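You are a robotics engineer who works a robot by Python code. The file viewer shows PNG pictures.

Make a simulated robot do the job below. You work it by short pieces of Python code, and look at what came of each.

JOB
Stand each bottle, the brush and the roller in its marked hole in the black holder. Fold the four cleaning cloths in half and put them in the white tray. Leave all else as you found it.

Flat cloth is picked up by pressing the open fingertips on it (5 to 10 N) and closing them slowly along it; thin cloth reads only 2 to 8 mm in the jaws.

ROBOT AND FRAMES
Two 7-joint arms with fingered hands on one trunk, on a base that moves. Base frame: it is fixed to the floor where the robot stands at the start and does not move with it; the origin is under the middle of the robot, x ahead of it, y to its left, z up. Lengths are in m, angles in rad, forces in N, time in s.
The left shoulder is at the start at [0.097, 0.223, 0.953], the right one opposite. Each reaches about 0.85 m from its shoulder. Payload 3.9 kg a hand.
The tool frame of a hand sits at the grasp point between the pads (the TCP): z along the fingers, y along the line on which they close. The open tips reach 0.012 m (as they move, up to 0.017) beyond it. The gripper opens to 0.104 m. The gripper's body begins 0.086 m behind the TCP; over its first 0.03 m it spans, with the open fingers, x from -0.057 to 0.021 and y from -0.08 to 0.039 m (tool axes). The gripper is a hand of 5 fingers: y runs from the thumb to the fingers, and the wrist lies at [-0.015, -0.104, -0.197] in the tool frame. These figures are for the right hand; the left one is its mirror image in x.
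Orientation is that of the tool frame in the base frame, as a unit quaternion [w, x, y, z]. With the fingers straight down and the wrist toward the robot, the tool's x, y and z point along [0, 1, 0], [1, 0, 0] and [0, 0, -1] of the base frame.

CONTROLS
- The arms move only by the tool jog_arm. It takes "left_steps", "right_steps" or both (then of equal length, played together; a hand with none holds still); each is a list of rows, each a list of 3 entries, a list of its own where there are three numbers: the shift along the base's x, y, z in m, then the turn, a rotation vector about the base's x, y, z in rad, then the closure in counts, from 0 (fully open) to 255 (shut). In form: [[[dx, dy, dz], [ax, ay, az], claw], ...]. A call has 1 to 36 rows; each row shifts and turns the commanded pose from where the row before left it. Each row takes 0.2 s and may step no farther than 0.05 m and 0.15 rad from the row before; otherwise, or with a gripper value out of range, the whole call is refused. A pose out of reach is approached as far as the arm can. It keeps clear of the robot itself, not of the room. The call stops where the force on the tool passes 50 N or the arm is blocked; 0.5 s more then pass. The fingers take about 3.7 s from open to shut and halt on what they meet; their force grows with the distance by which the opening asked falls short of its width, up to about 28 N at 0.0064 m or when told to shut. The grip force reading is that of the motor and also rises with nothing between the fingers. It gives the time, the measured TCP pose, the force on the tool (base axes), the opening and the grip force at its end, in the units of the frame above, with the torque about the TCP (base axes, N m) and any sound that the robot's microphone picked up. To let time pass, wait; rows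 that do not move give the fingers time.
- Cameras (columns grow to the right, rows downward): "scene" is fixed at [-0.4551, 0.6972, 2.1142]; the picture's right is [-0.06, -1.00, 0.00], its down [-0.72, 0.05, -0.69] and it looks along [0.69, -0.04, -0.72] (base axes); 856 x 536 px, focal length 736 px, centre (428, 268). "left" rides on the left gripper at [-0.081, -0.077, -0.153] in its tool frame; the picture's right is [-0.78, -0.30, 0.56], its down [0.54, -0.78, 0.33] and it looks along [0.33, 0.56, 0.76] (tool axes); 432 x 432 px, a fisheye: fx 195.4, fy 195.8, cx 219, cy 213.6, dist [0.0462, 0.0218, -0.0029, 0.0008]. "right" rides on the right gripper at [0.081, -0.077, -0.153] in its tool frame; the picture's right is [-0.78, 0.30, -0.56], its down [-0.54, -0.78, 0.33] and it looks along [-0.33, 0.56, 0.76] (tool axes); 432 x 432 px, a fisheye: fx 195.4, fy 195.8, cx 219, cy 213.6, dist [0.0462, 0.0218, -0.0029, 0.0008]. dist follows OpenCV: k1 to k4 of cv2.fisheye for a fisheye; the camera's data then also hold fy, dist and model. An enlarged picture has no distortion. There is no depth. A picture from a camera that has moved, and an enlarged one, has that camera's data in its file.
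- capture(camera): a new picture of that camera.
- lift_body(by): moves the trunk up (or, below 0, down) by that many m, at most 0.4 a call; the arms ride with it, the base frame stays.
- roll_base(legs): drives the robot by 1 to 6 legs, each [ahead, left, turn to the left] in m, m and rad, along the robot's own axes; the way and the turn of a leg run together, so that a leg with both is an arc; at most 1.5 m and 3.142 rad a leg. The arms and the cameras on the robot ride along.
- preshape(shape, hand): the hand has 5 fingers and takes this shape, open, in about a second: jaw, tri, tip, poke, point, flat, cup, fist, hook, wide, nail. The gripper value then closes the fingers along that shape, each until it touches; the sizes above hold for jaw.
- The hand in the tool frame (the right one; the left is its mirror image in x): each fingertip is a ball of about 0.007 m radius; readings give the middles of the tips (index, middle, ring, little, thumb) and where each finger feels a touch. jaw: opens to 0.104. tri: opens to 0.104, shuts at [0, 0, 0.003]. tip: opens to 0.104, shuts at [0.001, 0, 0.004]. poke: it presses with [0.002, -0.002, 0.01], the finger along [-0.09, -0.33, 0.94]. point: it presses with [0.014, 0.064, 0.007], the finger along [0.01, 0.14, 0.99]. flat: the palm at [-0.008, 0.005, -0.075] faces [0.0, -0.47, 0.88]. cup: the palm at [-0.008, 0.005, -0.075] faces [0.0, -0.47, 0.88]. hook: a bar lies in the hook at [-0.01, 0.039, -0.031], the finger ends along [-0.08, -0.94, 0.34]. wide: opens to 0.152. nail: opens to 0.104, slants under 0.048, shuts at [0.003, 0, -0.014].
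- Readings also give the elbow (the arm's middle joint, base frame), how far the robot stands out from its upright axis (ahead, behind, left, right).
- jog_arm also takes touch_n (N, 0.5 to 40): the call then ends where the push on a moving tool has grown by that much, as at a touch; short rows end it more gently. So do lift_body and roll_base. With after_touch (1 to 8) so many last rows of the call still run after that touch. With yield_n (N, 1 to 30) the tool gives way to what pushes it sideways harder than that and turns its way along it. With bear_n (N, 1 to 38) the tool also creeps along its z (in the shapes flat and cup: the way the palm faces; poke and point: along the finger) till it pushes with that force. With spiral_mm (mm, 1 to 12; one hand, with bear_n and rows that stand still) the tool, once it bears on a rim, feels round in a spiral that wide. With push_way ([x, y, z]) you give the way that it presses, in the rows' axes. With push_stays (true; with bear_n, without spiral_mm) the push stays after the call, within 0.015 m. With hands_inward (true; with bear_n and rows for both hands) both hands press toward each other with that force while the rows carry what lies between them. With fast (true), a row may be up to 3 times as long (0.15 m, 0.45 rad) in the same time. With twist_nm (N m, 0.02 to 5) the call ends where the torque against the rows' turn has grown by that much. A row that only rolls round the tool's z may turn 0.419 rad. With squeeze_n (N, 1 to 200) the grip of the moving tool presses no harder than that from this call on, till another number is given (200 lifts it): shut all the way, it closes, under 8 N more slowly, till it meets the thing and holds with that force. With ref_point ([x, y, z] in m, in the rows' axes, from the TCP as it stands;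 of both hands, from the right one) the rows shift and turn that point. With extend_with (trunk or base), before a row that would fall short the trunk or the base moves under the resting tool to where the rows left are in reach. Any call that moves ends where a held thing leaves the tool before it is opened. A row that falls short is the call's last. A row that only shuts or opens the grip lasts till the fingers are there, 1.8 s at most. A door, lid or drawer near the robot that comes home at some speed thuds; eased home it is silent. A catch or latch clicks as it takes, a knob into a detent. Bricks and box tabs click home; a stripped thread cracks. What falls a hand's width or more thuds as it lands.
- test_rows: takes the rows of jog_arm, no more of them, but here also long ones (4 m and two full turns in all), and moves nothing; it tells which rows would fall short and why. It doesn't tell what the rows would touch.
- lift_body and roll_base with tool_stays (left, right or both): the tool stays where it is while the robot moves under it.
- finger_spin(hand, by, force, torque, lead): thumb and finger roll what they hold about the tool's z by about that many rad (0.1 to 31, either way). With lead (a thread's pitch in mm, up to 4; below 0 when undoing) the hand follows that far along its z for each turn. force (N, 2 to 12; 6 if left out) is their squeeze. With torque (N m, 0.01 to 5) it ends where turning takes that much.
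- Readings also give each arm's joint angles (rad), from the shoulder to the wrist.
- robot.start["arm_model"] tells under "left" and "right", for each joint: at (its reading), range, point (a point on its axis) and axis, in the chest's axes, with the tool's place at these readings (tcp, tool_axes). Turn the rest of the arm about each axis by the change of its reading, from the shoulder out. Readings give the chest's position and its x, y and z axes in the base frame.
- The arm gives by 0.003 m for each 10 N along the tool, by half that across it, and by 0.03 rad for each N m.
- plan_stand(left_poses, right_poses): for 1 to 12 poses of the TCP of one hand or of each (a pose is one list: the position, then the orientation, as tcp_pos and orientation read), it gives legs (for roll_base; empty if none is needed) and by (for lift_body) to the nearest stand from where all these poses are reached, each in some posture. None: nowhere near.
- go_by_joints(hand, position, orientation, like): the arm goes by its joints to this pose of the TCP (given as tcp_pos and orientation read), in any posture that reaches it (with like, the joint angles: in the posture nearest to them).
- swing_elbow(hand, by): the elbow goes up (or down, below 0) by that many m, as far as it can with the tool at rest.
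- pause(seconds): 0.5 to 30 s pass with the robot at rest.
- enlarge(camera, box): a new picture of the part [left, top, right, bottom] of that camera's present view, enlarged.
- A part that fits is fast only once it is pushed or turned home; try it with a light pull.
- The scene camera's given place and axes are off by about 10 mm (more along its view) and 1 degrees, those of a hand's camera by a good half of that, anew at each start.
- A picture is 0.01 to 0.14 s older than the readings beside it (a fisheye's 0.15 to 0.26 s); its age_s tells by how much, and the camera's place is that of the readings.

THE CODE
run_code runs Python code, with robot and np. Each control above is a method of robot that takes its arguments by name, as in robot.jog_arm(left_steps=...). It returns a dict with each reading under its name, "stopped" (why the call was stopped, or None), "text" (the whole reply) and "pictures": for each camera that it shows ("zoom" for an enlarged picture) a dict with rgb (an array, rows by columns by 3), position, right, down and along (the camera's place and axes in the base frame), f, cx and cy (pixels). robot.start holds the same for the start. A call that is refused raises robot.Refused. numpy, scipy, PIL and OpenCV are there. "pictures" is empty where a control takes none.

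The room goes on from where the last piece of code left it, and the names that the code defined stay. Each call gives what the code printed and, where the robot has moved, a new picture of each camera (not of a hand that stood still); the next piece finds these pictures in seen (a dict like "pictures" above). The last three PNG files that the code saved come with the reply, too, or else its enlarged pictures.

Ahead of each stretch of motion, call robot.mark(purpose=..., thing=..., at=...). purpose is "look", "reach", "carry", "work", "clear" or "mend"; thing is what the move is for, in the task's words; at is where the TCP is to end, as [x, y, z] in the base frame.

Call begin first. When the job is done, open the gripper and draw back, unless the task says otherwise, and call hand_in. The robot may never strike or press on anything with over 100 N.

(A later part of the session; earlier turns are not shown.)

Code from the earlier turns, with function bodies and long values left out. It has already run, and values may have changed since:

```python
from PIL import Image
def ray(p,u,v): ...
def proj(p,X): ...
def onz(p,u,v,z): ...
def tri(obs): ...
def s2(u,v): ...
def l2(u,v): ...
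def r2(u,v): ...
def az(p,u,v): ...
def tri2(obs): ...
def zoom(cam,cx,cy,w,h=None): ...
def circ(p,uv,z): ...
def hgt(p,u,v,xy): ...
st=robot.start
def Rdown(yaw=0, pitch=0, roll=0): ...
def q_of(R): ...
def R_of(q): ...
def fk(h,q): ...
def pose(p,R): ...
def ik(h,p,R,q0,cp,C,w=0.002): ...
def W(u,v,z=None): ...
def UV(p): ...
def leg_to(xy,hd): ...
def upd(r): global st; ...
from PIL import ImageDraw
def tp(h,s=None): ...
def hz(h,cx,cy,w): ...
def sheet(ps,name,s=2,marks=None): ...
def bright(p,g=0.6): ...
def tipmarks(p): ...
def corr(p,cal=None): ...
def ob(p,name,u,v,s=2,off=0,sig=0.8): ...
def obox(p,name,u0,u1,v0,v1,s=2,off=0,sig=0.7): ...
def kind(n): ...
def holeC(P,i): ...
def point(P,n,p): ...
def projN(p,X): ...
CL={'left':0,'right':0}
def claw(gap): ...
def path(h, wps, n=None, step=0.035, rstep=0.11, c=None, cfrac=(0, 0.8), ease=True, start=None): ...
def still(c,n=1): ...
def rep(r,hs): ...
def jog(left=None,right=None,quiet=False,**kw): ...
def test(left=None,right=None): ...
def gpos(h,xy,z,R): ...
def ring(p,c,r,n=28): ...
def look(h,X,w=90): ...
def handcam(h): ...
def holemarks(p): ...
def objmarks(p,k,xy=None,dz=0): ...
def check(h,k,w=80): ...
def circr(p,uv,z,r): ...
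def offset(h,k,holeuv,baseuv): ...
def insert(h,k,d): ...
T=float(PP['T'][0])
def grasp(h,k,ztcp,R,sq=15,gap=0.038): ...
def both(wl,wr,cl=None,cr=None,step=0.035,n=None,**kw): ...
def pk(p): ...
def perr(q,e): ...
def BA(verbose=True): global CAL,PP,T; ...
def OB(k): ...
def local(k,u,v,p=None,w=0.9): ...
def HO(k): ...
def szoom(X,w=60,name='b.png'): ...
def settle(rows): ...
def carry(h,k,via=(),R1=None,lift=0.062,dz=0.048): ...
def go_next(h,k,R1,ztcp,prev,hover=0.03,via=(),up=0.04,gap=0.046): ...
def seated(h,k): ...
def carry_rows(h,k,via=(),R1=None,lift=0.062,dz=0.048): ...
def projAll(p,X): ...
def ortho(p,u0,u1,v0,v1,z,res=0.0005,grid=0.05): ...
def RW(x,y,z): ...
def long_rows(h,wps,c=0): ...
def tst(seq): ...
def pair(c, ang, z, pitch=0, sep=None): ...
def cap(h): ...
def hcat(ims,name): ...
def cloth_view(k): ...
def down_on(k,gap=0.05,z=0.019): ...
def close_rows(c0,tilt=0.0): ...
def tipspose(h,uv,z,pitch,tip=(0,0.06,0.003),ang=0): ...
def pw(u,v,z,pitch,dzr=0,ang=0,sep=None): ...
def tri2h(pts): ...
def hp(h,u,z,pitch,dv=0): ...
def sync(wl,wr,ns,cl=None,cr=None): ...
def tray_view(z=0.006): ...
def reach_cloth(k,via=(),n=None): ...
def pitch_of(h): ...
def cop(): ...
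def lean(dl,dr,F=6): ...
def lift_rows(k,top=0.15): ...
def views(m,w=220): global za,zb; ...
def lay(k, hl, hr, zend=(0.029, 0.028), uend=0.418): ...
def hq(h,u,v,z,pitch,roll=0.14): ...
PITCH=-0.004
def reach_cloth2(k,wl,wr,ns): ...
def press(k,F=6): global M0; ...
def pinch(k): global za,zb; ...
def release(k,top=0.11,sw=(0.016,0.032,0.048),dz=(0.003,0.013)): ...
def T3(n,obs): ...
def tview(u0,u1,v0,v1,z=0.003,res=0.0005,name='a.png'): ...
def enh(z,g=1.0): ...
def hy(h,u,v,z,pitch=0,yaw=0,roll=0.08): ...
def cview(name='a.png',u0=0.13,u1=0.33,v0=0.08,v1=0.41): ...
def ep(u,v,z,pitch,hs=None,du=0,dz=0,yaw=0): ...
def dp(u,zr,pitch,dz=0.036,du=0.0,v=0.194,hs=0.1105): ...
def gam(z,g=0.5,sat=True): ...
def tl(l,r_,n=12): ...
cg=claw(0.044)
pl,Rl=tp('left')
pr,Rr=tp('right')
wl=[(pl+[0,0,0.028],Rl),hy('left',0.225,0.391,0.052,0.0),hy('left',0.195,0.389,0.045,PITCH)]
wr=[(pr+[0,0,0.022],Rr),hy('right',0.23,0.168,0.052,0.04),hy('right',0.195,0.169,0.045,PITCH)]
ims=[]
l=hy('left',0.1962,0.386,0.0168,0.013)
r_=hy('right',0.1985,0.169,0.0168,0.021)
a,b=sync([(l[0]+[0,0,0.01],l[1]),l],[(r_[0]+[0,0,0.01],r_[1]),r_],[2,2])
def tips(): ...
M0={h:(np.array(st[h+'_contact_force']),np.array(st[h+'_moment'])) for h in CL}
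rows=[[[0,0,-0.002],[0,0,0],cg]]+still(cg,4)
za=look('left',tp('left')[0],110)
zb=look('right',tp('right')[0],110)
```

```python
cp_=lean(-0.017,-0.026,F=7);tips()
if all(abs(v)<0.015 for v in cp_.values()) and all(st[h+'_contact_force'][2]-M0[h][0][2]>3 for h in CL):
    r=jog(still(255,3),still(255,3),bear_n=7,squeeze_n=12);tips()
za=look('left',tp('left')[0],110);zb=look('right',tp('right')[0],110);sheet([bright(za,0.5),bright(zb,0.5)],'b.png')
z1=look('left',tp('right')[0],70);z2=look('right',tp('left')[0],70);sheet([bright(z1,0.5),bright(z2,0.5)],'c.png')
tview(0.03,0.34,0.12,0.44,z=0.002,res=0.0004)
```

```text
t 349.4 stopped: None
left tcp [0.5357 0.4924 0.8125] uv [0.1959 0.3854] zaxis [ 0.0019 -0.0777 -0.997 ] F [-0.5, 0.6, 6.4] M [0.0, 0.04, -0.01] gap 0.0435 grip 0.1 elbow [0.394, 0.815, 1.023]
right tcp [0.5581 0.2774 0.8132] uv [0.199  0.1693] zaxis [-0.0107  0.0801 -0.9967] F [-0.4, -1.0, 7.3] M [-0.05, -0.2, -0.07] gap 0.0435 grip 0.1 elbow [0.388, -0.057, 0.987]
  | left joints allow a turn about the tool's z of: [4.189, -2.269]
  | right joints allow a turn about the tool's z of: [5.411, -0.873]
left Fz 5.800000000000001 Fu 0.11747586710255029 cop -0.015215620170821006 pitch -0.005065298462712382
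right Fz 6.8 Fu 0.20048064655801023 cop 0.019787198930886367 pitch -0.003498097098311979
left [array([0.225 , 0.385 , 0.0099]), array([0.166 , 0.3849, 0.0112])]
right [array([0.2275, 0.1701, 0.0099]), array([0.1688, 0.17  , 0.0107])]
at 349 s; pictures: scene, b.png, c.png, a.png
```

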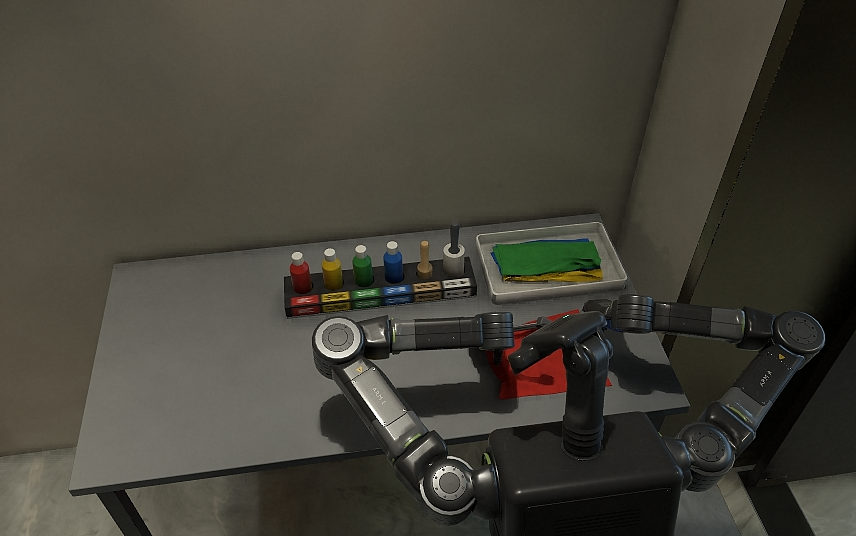

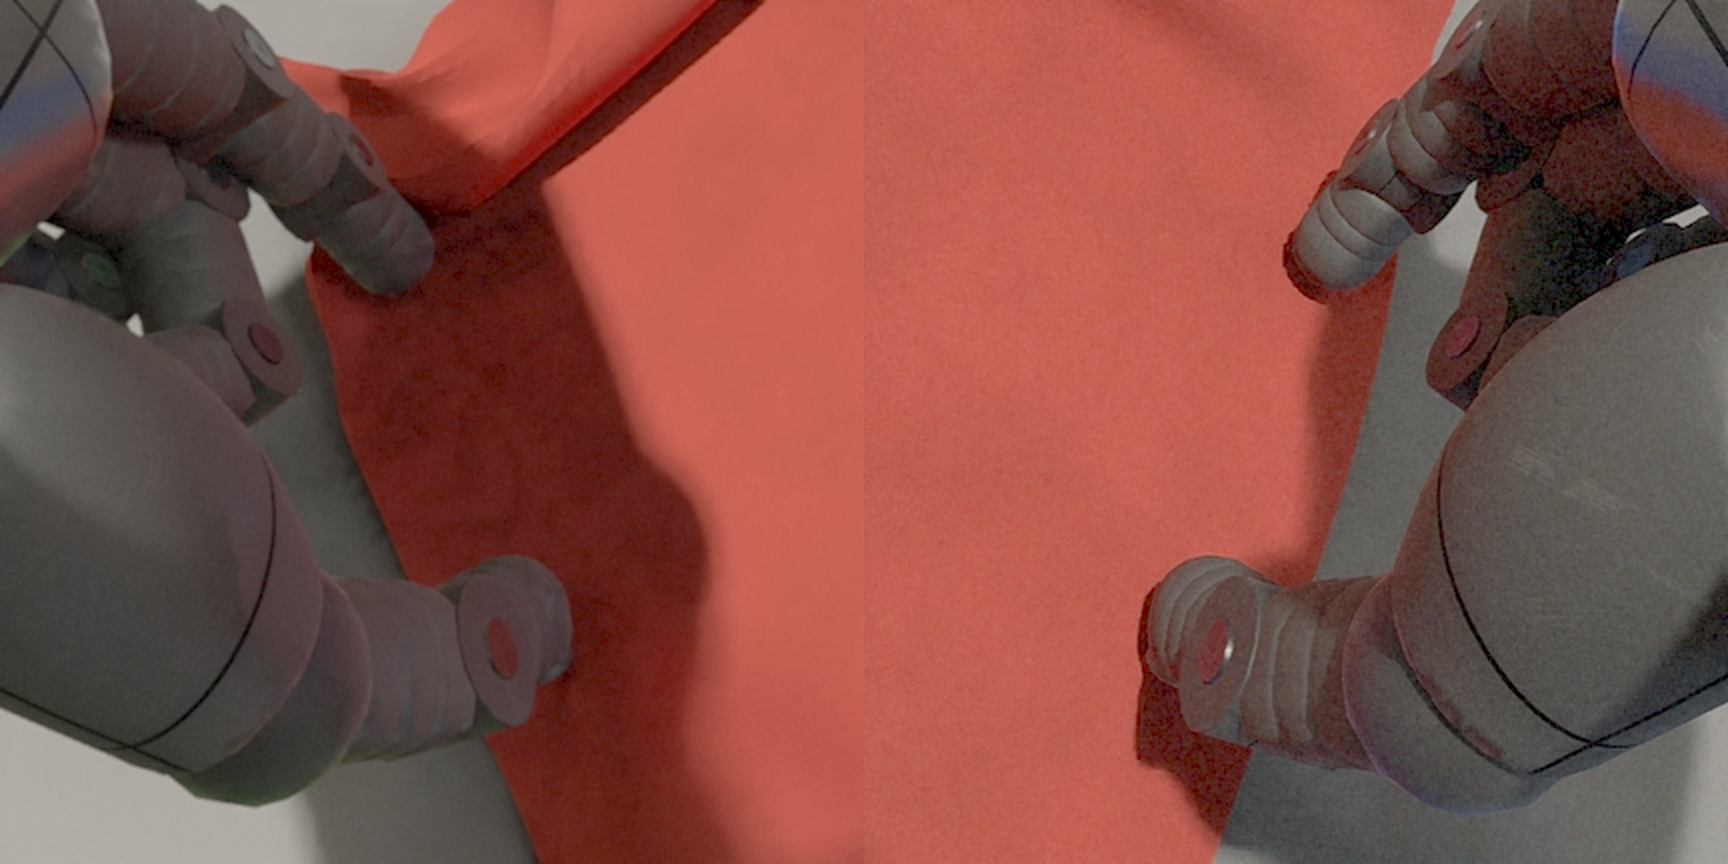

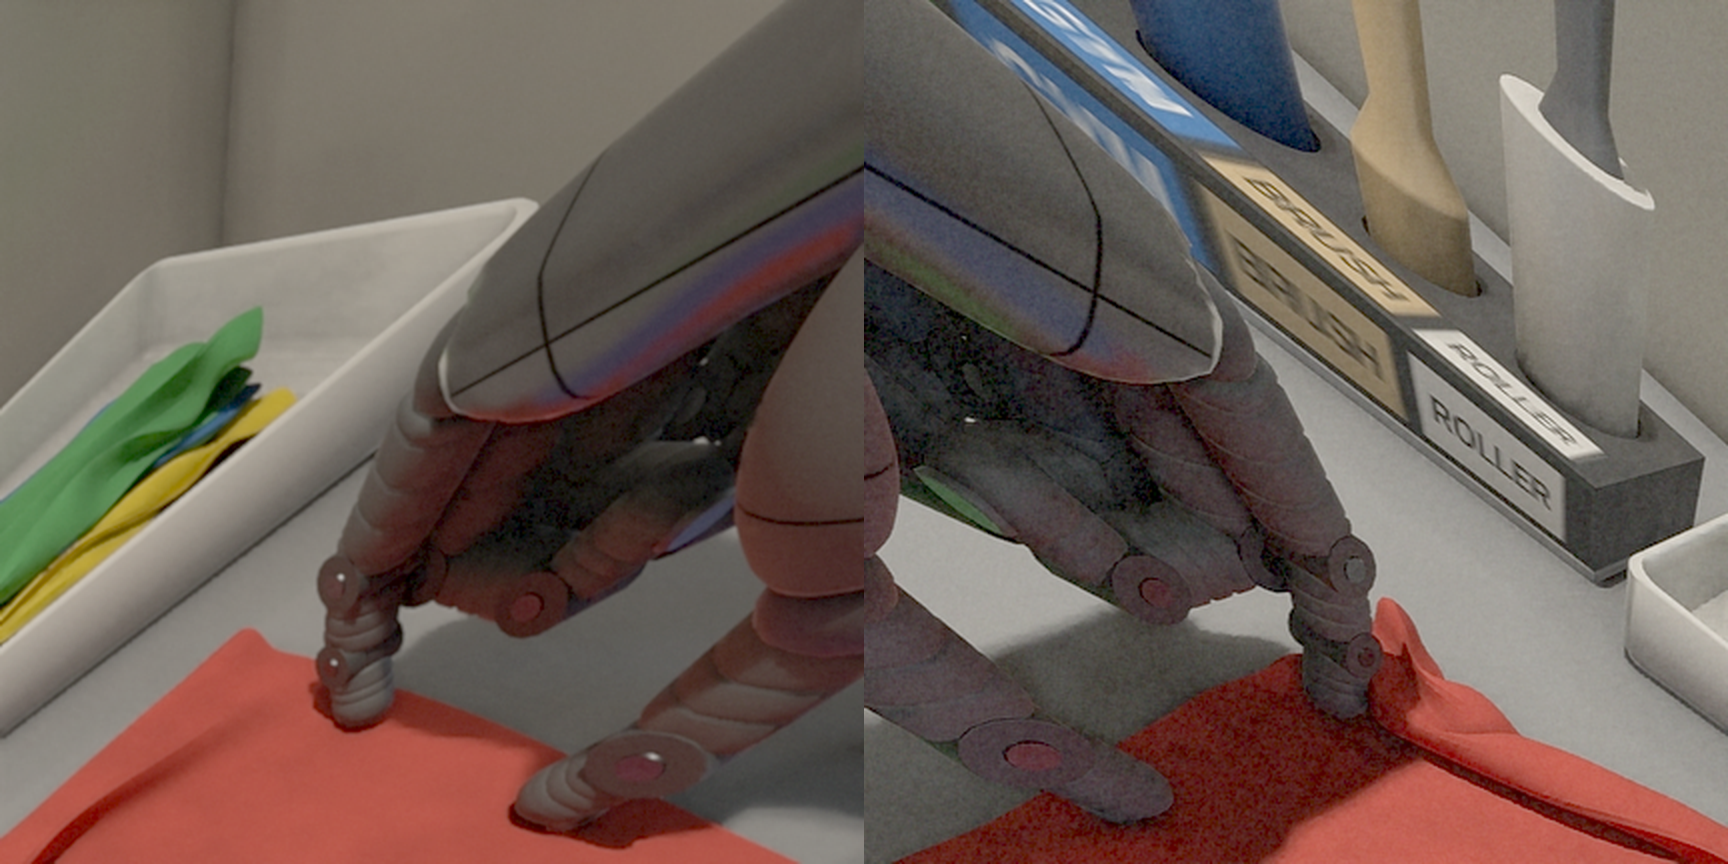

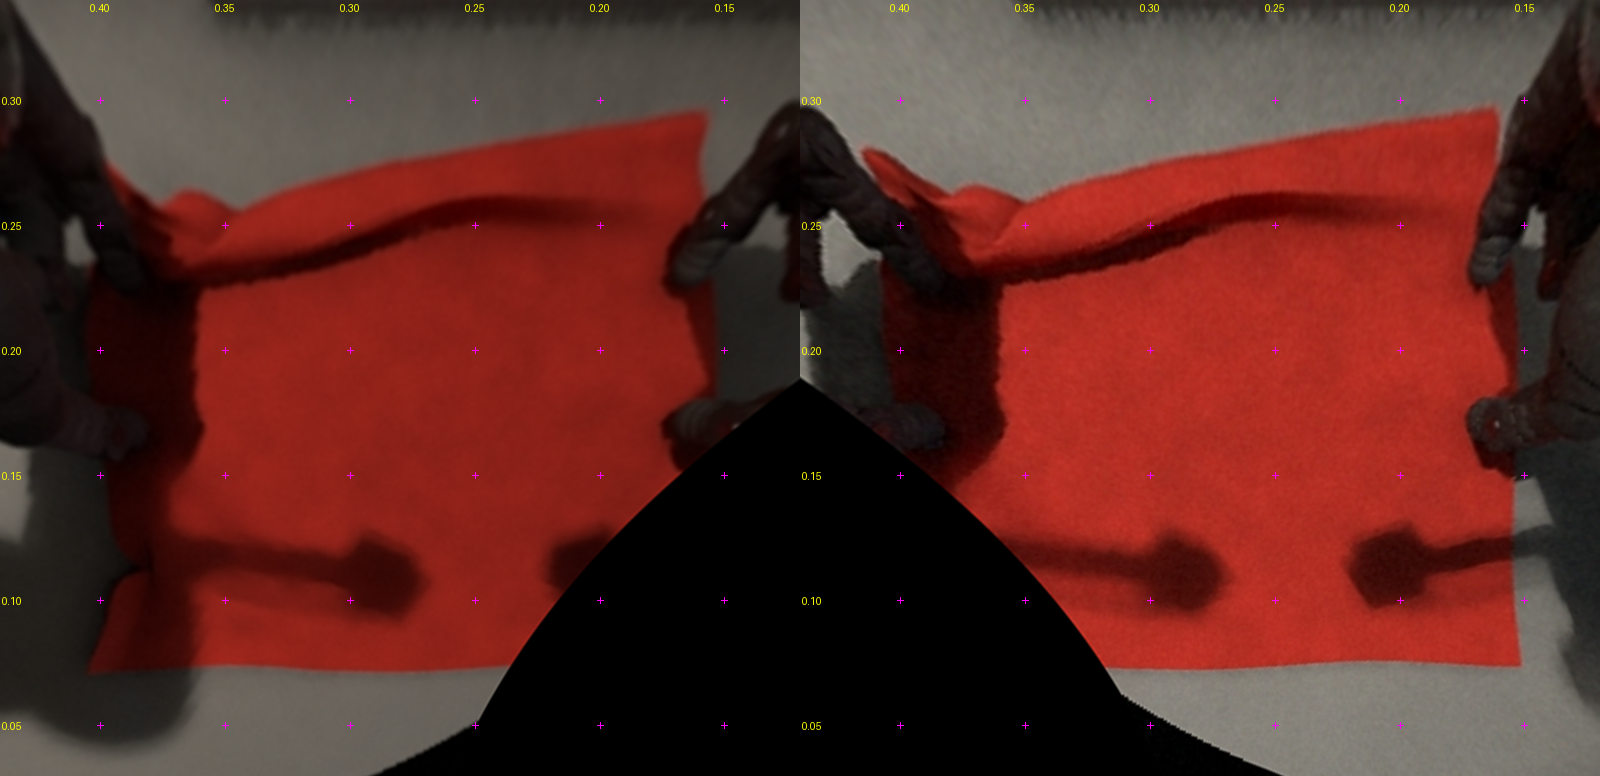

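```python
cp_=lean(-0.011,0.0,F=7);tips()
if all(abs(v)<0.0215 for v in cp_.values()) and all(st[h+'_contact_force'][2]-M0[h][0][2]>3 for h in CL):
    r=jog(still(255,3),still(255,3),bear_n=7,squeeze_n=12);tips()
za=look('left',tp('left')[0],110);zb=look('right',tp('right')[0],110);sheet([bright(za,0.5),bright(zb,0.5)],'b.png')
z1=look('left',tp('right')[0],70);z2=look('right',tp('left')[0],70);sheet([bright(z1,0.5),bright(z2,0.5)],'c.png')
tview(0.03,0.34,0.12,0.44,z=0.002,res=0.0004)
```

```text
t 350.7 stopped: None
left tcp [0.5359 0.4928 0.8127] uv [0.1962 0.3858] zaxis [-0.0008 -0.0806 -0.9967] F [-1.1, 0.5, 7.4] M [-0.02, -0.22, -0.04] gap 0.0421 grip 0.0 elbow [0.394, 0.816, 1.0219]
right tcp [0.5583 0.2771 0.8128] uv [0.1992 0.169 ] zaxis [-0.0122  0.0815 -0.9966] F [-0.9, 0.4, 4.5] M [-0.03, -0.09, -0.07] gap 0.0465 grip 0.0 elbow [0.388, -0.057, 0.986]
  | left joints allow a turn about the tool's z of: [4.189, -2.269]
  | right joints allow a turn about the tool's z of: [5.411, -0.873]
left Fz 6.800000000000001 Fu -0.48906071773357246 cop 0.02582250832877221 pitch -0.008020199548198083
right Fz 4.0 Fu -0.17238534107289574 cop 0.0077205898923366125 pitch -0.004846659841124643
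left [array([0.2239, 0.3852, 0.0098]), array([0.1662, 0.3853, 0.0115])]
right [array([0.2286, 0.1697, 0.0112]), array([0.169 , 0.1697, 0.0103])]
at 351 s; pictures: scene, right, b.png, c.png, a.png
```

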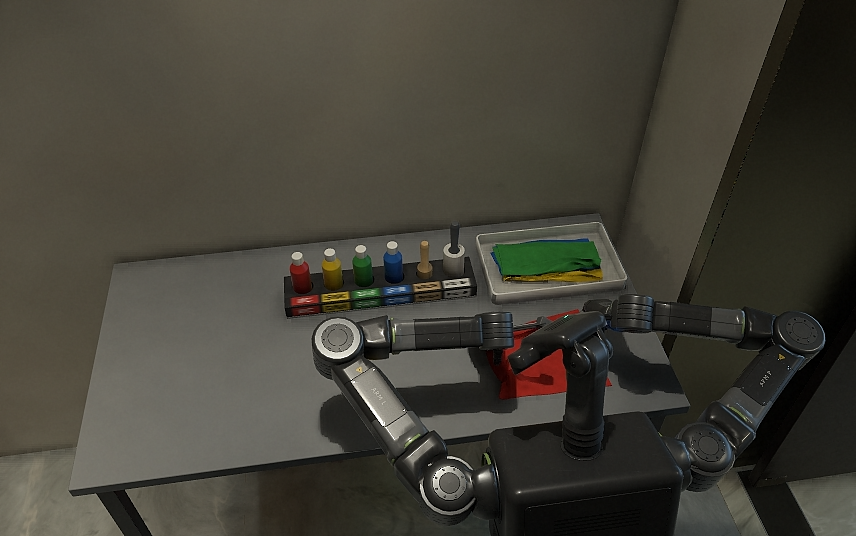

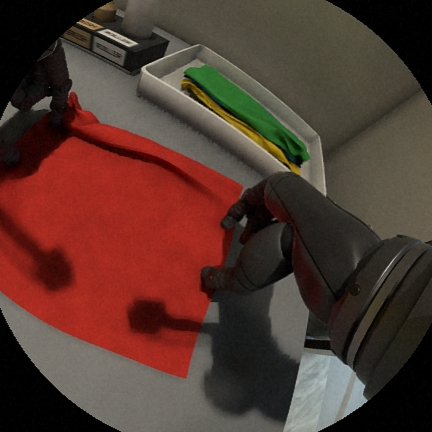

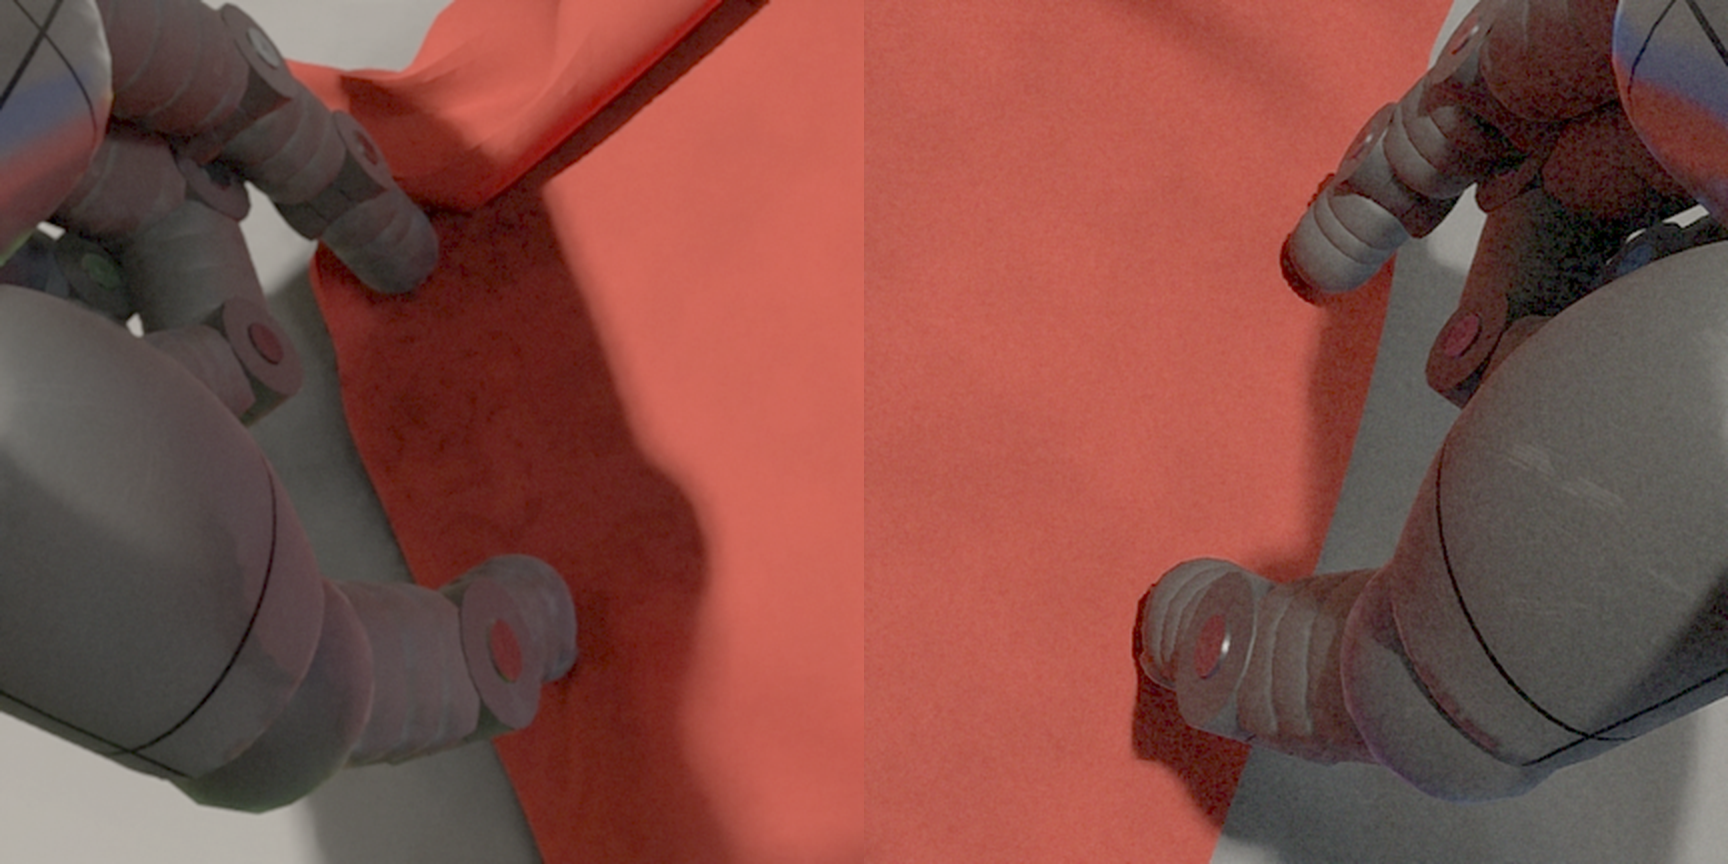

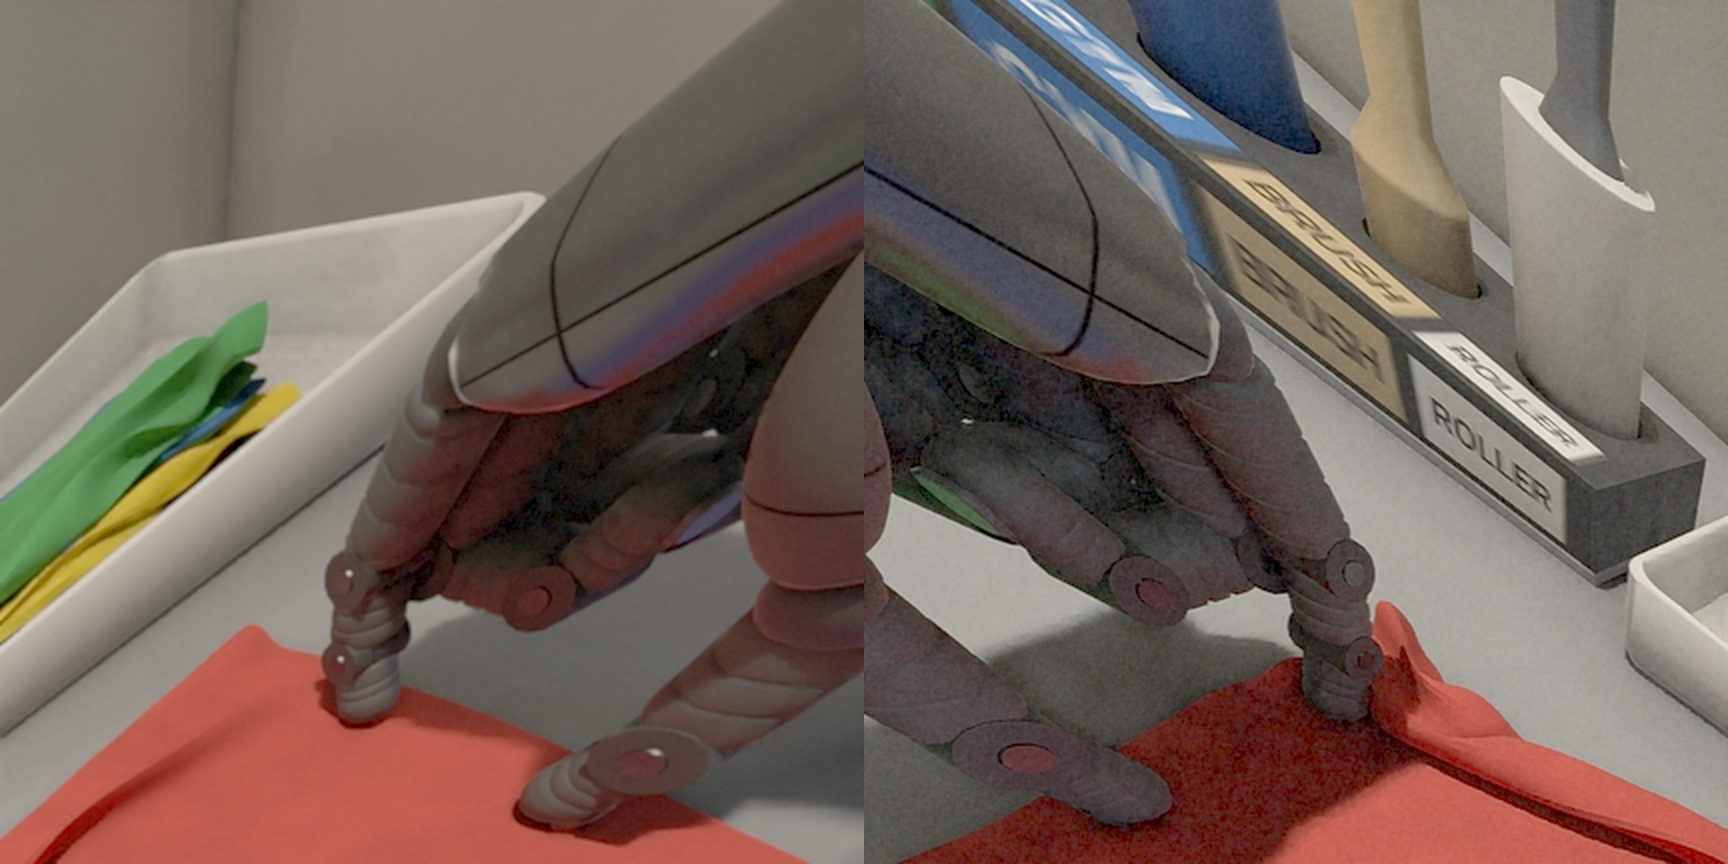

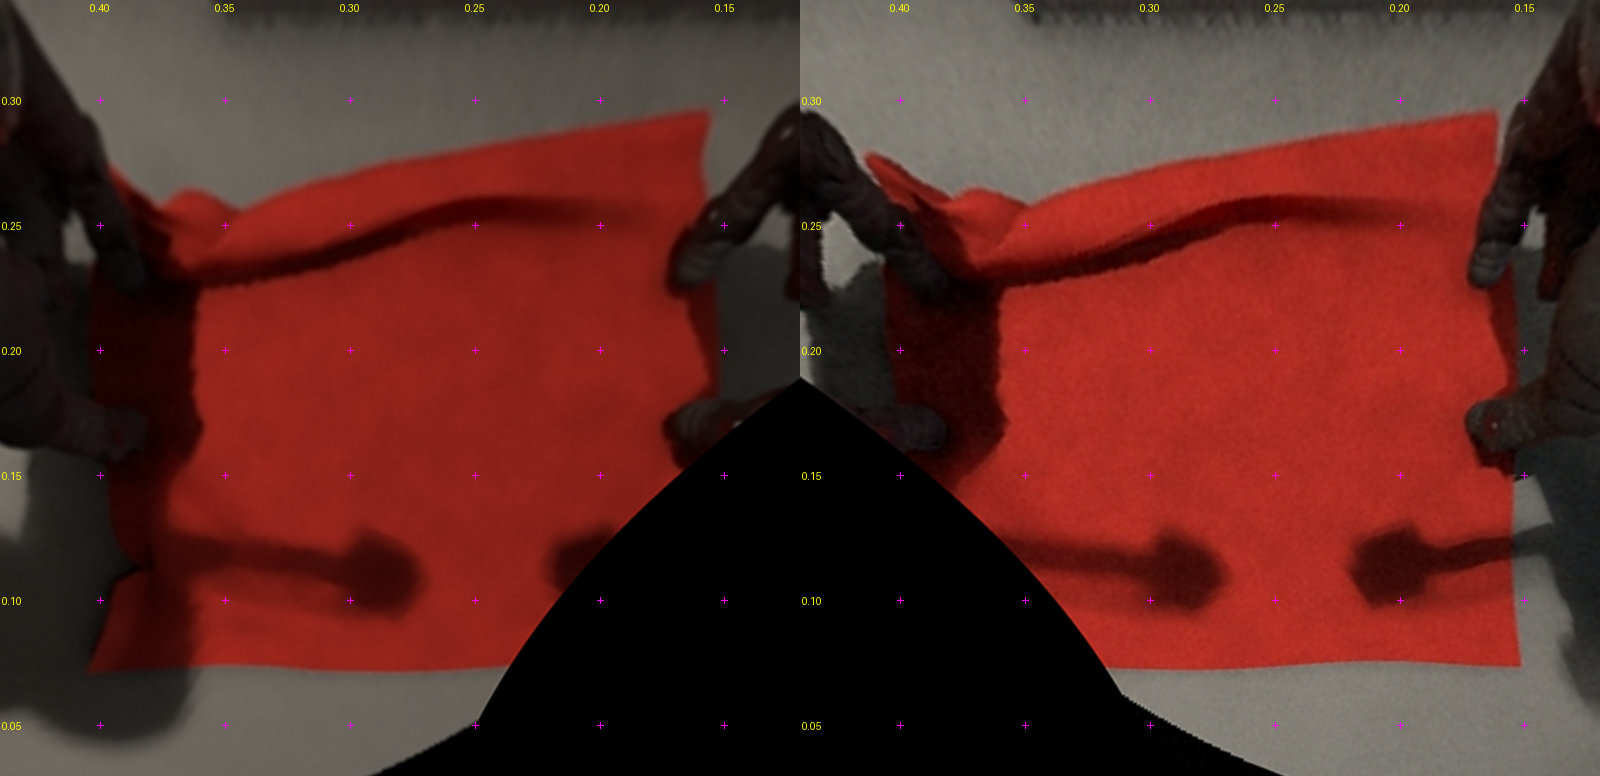

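```python
r=jog(still(255,3),still(255,3),bear_n=7,squeeze_n=12);tips()
za=look('left',tp('left')[0],110);zb=look('right',tp('right')[0],110);sheet([bright(za,0.5),bright(zb,0.5)],'b.png')
z1=look('left',tp('right')[0],70);z2=look('right',tp('left')[0],70);sheet([bright(z1,0.5),bright(z2,0.5)],'c.png')
tview(0.03,0.34,0.12,0.44,z=0.002,res=0.0004)
```

```text
t 353.8 stopped: None
left tcp [0.5357 0.4923 0.8108] uv [0.1959 0.3853] zaxis [-0.0038 -0.0779 -0.997 ] F [-0.8, 0.8, 7.7] M [-0.03, -0.07, 0.01] gap 0.0134 grip 11.9 elbow [0.395, 0.815, 1.021]
right tcp [0.5579 0.2777 0.8119] uv [0.1989 0.1696] zaxis [-0.0122  0.0815 -0.9966] F [-0.9, -0.5, 7.7] M [-0.06, -0.05, -0.06] gap 0.011 grip 12.2 elbow [0.388, -0.057, 0.986]
  | left joints allow a turn about the tool's z of: [4.189, -2.269]
  | right joints allow a turn about the tool's z of: [5.236, -0.873]
left [array([0.2062, 0.3842, 0.0095]), array([0.19  , 0.3844, 0.0116])]
right [array([0.2072, 0.1717, 0.0101]), array([0.1899, 0.1707, 0.0107])]
at 354 s; pictures: scene, right, left, b.png, c.png, a.png
```

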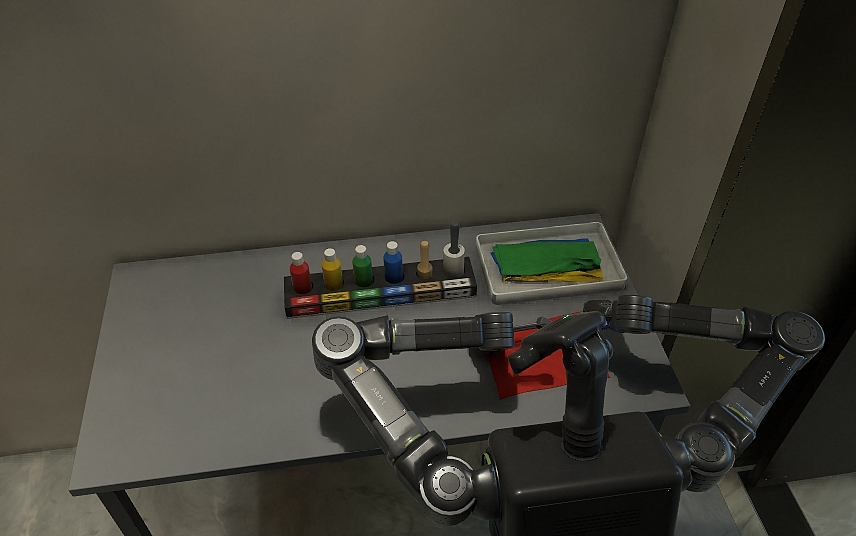

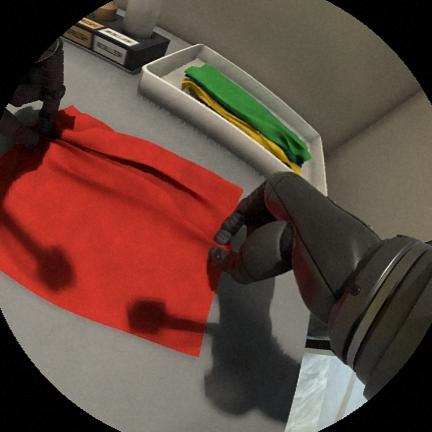

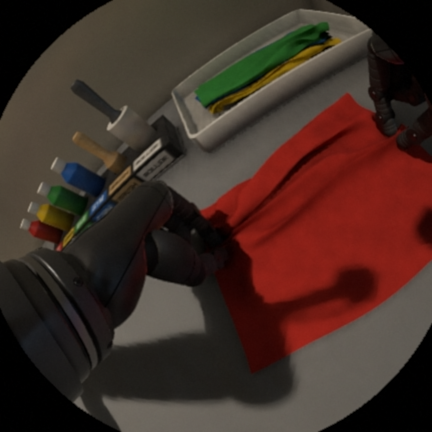

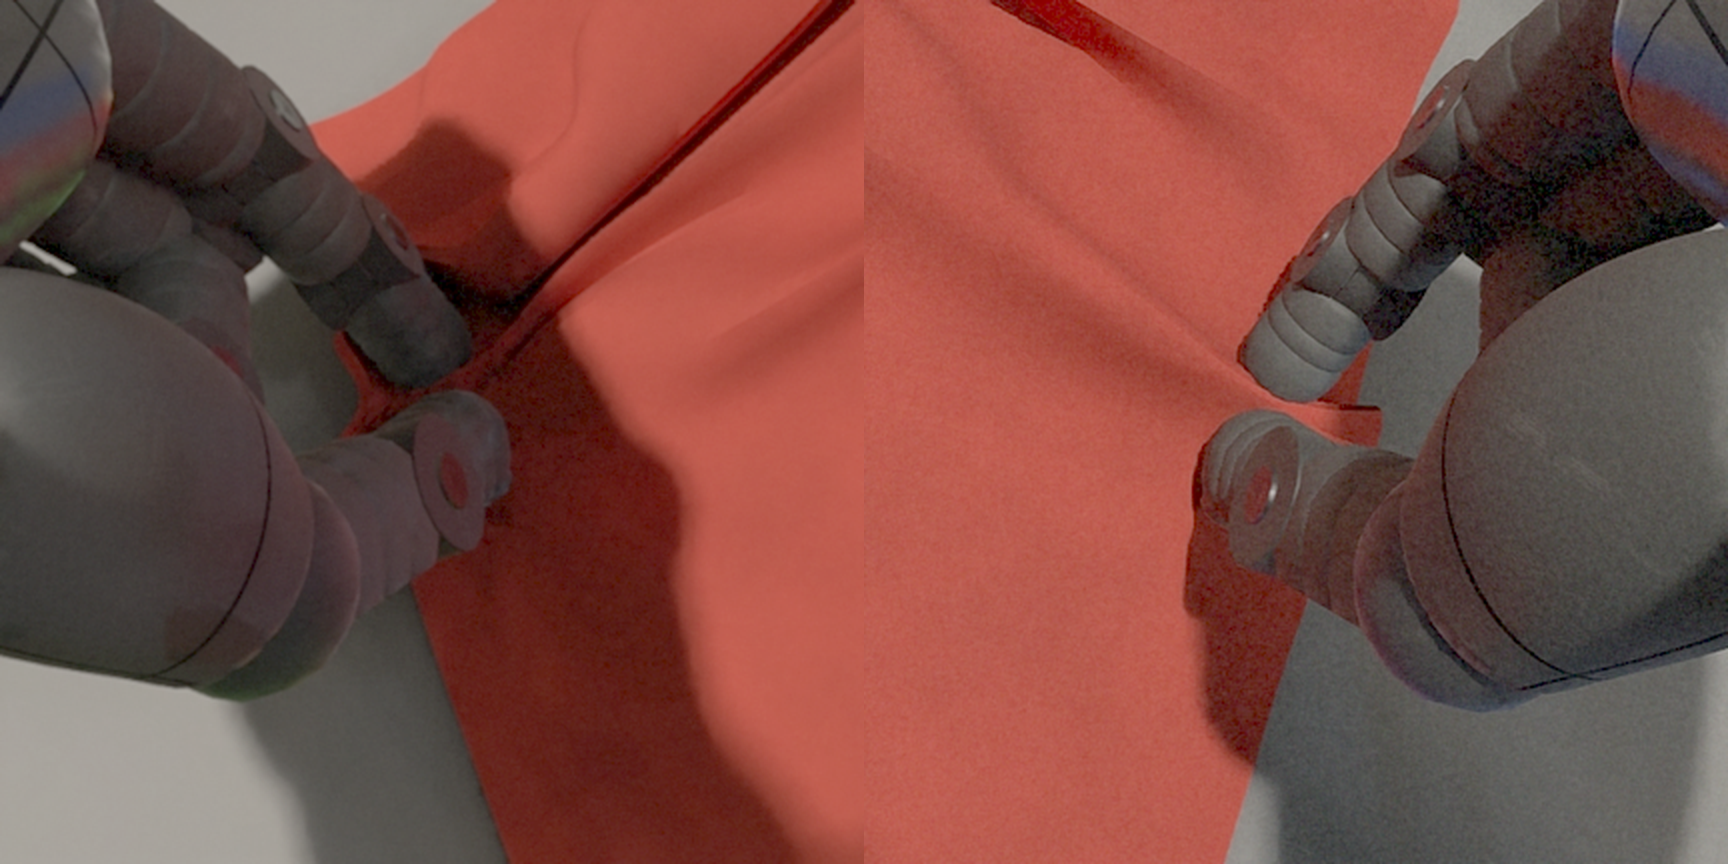

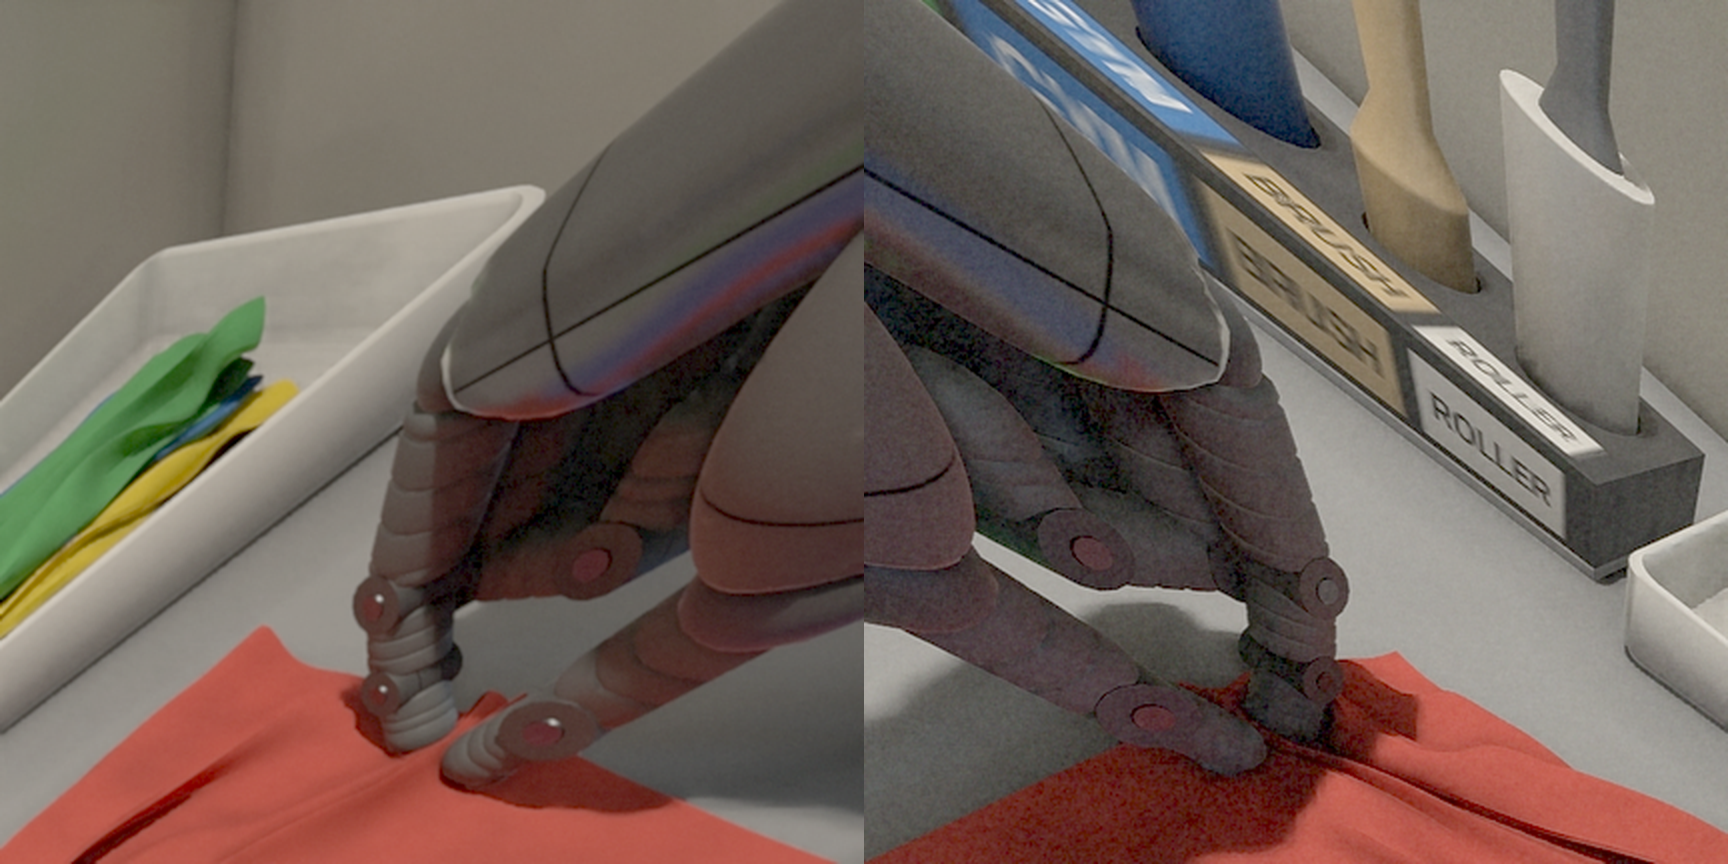

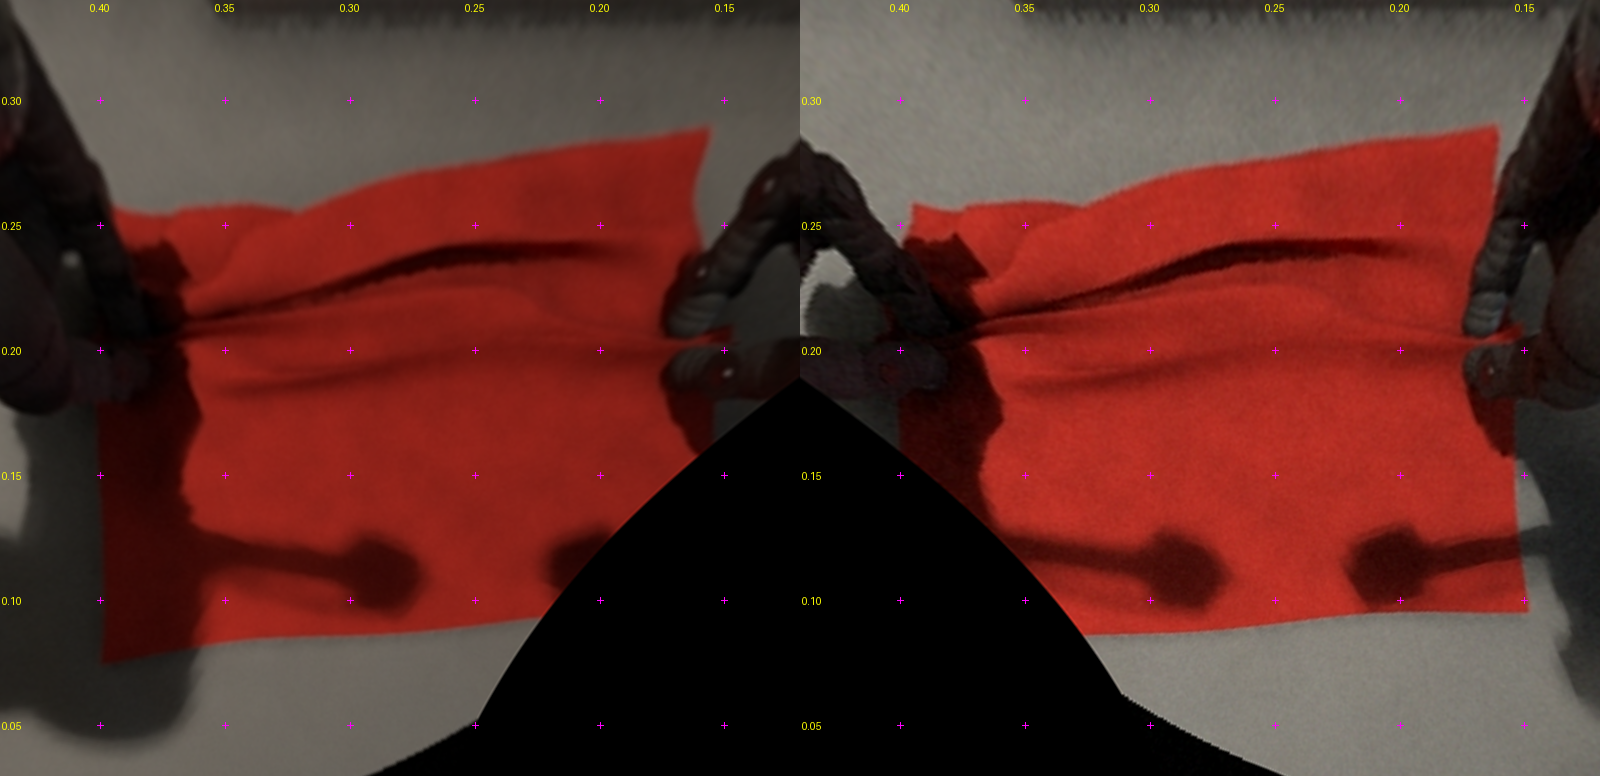

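```python
up=[[[0,0,d],[0,0,0],255] for d in (0.004,0.007,0.009,0.01)]
robot.mark(purpose='carry',thing='red cloth',at=list(hp('left',0.42,0.05,0.05)[0]))
r=jog(up+still(255,2),up+still(255,2));tips()
za=look('left',tp('left')[0],110);zb=look('right',tp('right')[0],110);sheet([bright(za,0.5),bright(zb,0.5)],'b.png')
z1=look('left',tp('right')[0]-[0,0,0.01],80);z2=look('right',tp('left')[0]-[0,0,0.01],80);sheet([bright(z1,0.5),bright(z2,0.5)],'c.png')
tview(0.03,0.34,0.12,0.44,z=0.002,res=0.0004)
```

```text
t 355.1 stopped: None
left tcp [0.5354 0.4924 0.8384] uv [0.1956 0.3855] zaxis [-0.0066 -0.0781 -0.9969] F [-0.4, 0.4, 0.3] M [-0.05, -0.02, -0.02] gap 0.0113 grip 11.9 elbow [0.391, 0.815, 1.035]
right tcp [0.5576 0.277  0.8391] uv [0.1985 0.1689] zaxis [-0.0163  0.0799 -0.9967] F [-0.7, 0.5, 0.1] M [-0.04, -0.08, -0.08] gap 0.011 grip 12.0 elbow [0.388, -0.056, 0.997]
  | left joints allow a turn about the tool's z of: [4.189, -2.269]
  | right joints allow a turn about the tool's z of: [5.411, -0.873]
left [array([0.2059, 0.383 , 0.0368]), array([0.1897, 0.3846, 0.0392])]
right [array([0.2069, 0.1711, 0.0372]), array([0.1896, 0.17  , 0.0379])]
at 355 s; pictures: scene, right, left, b.png, c.png, a.png
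```

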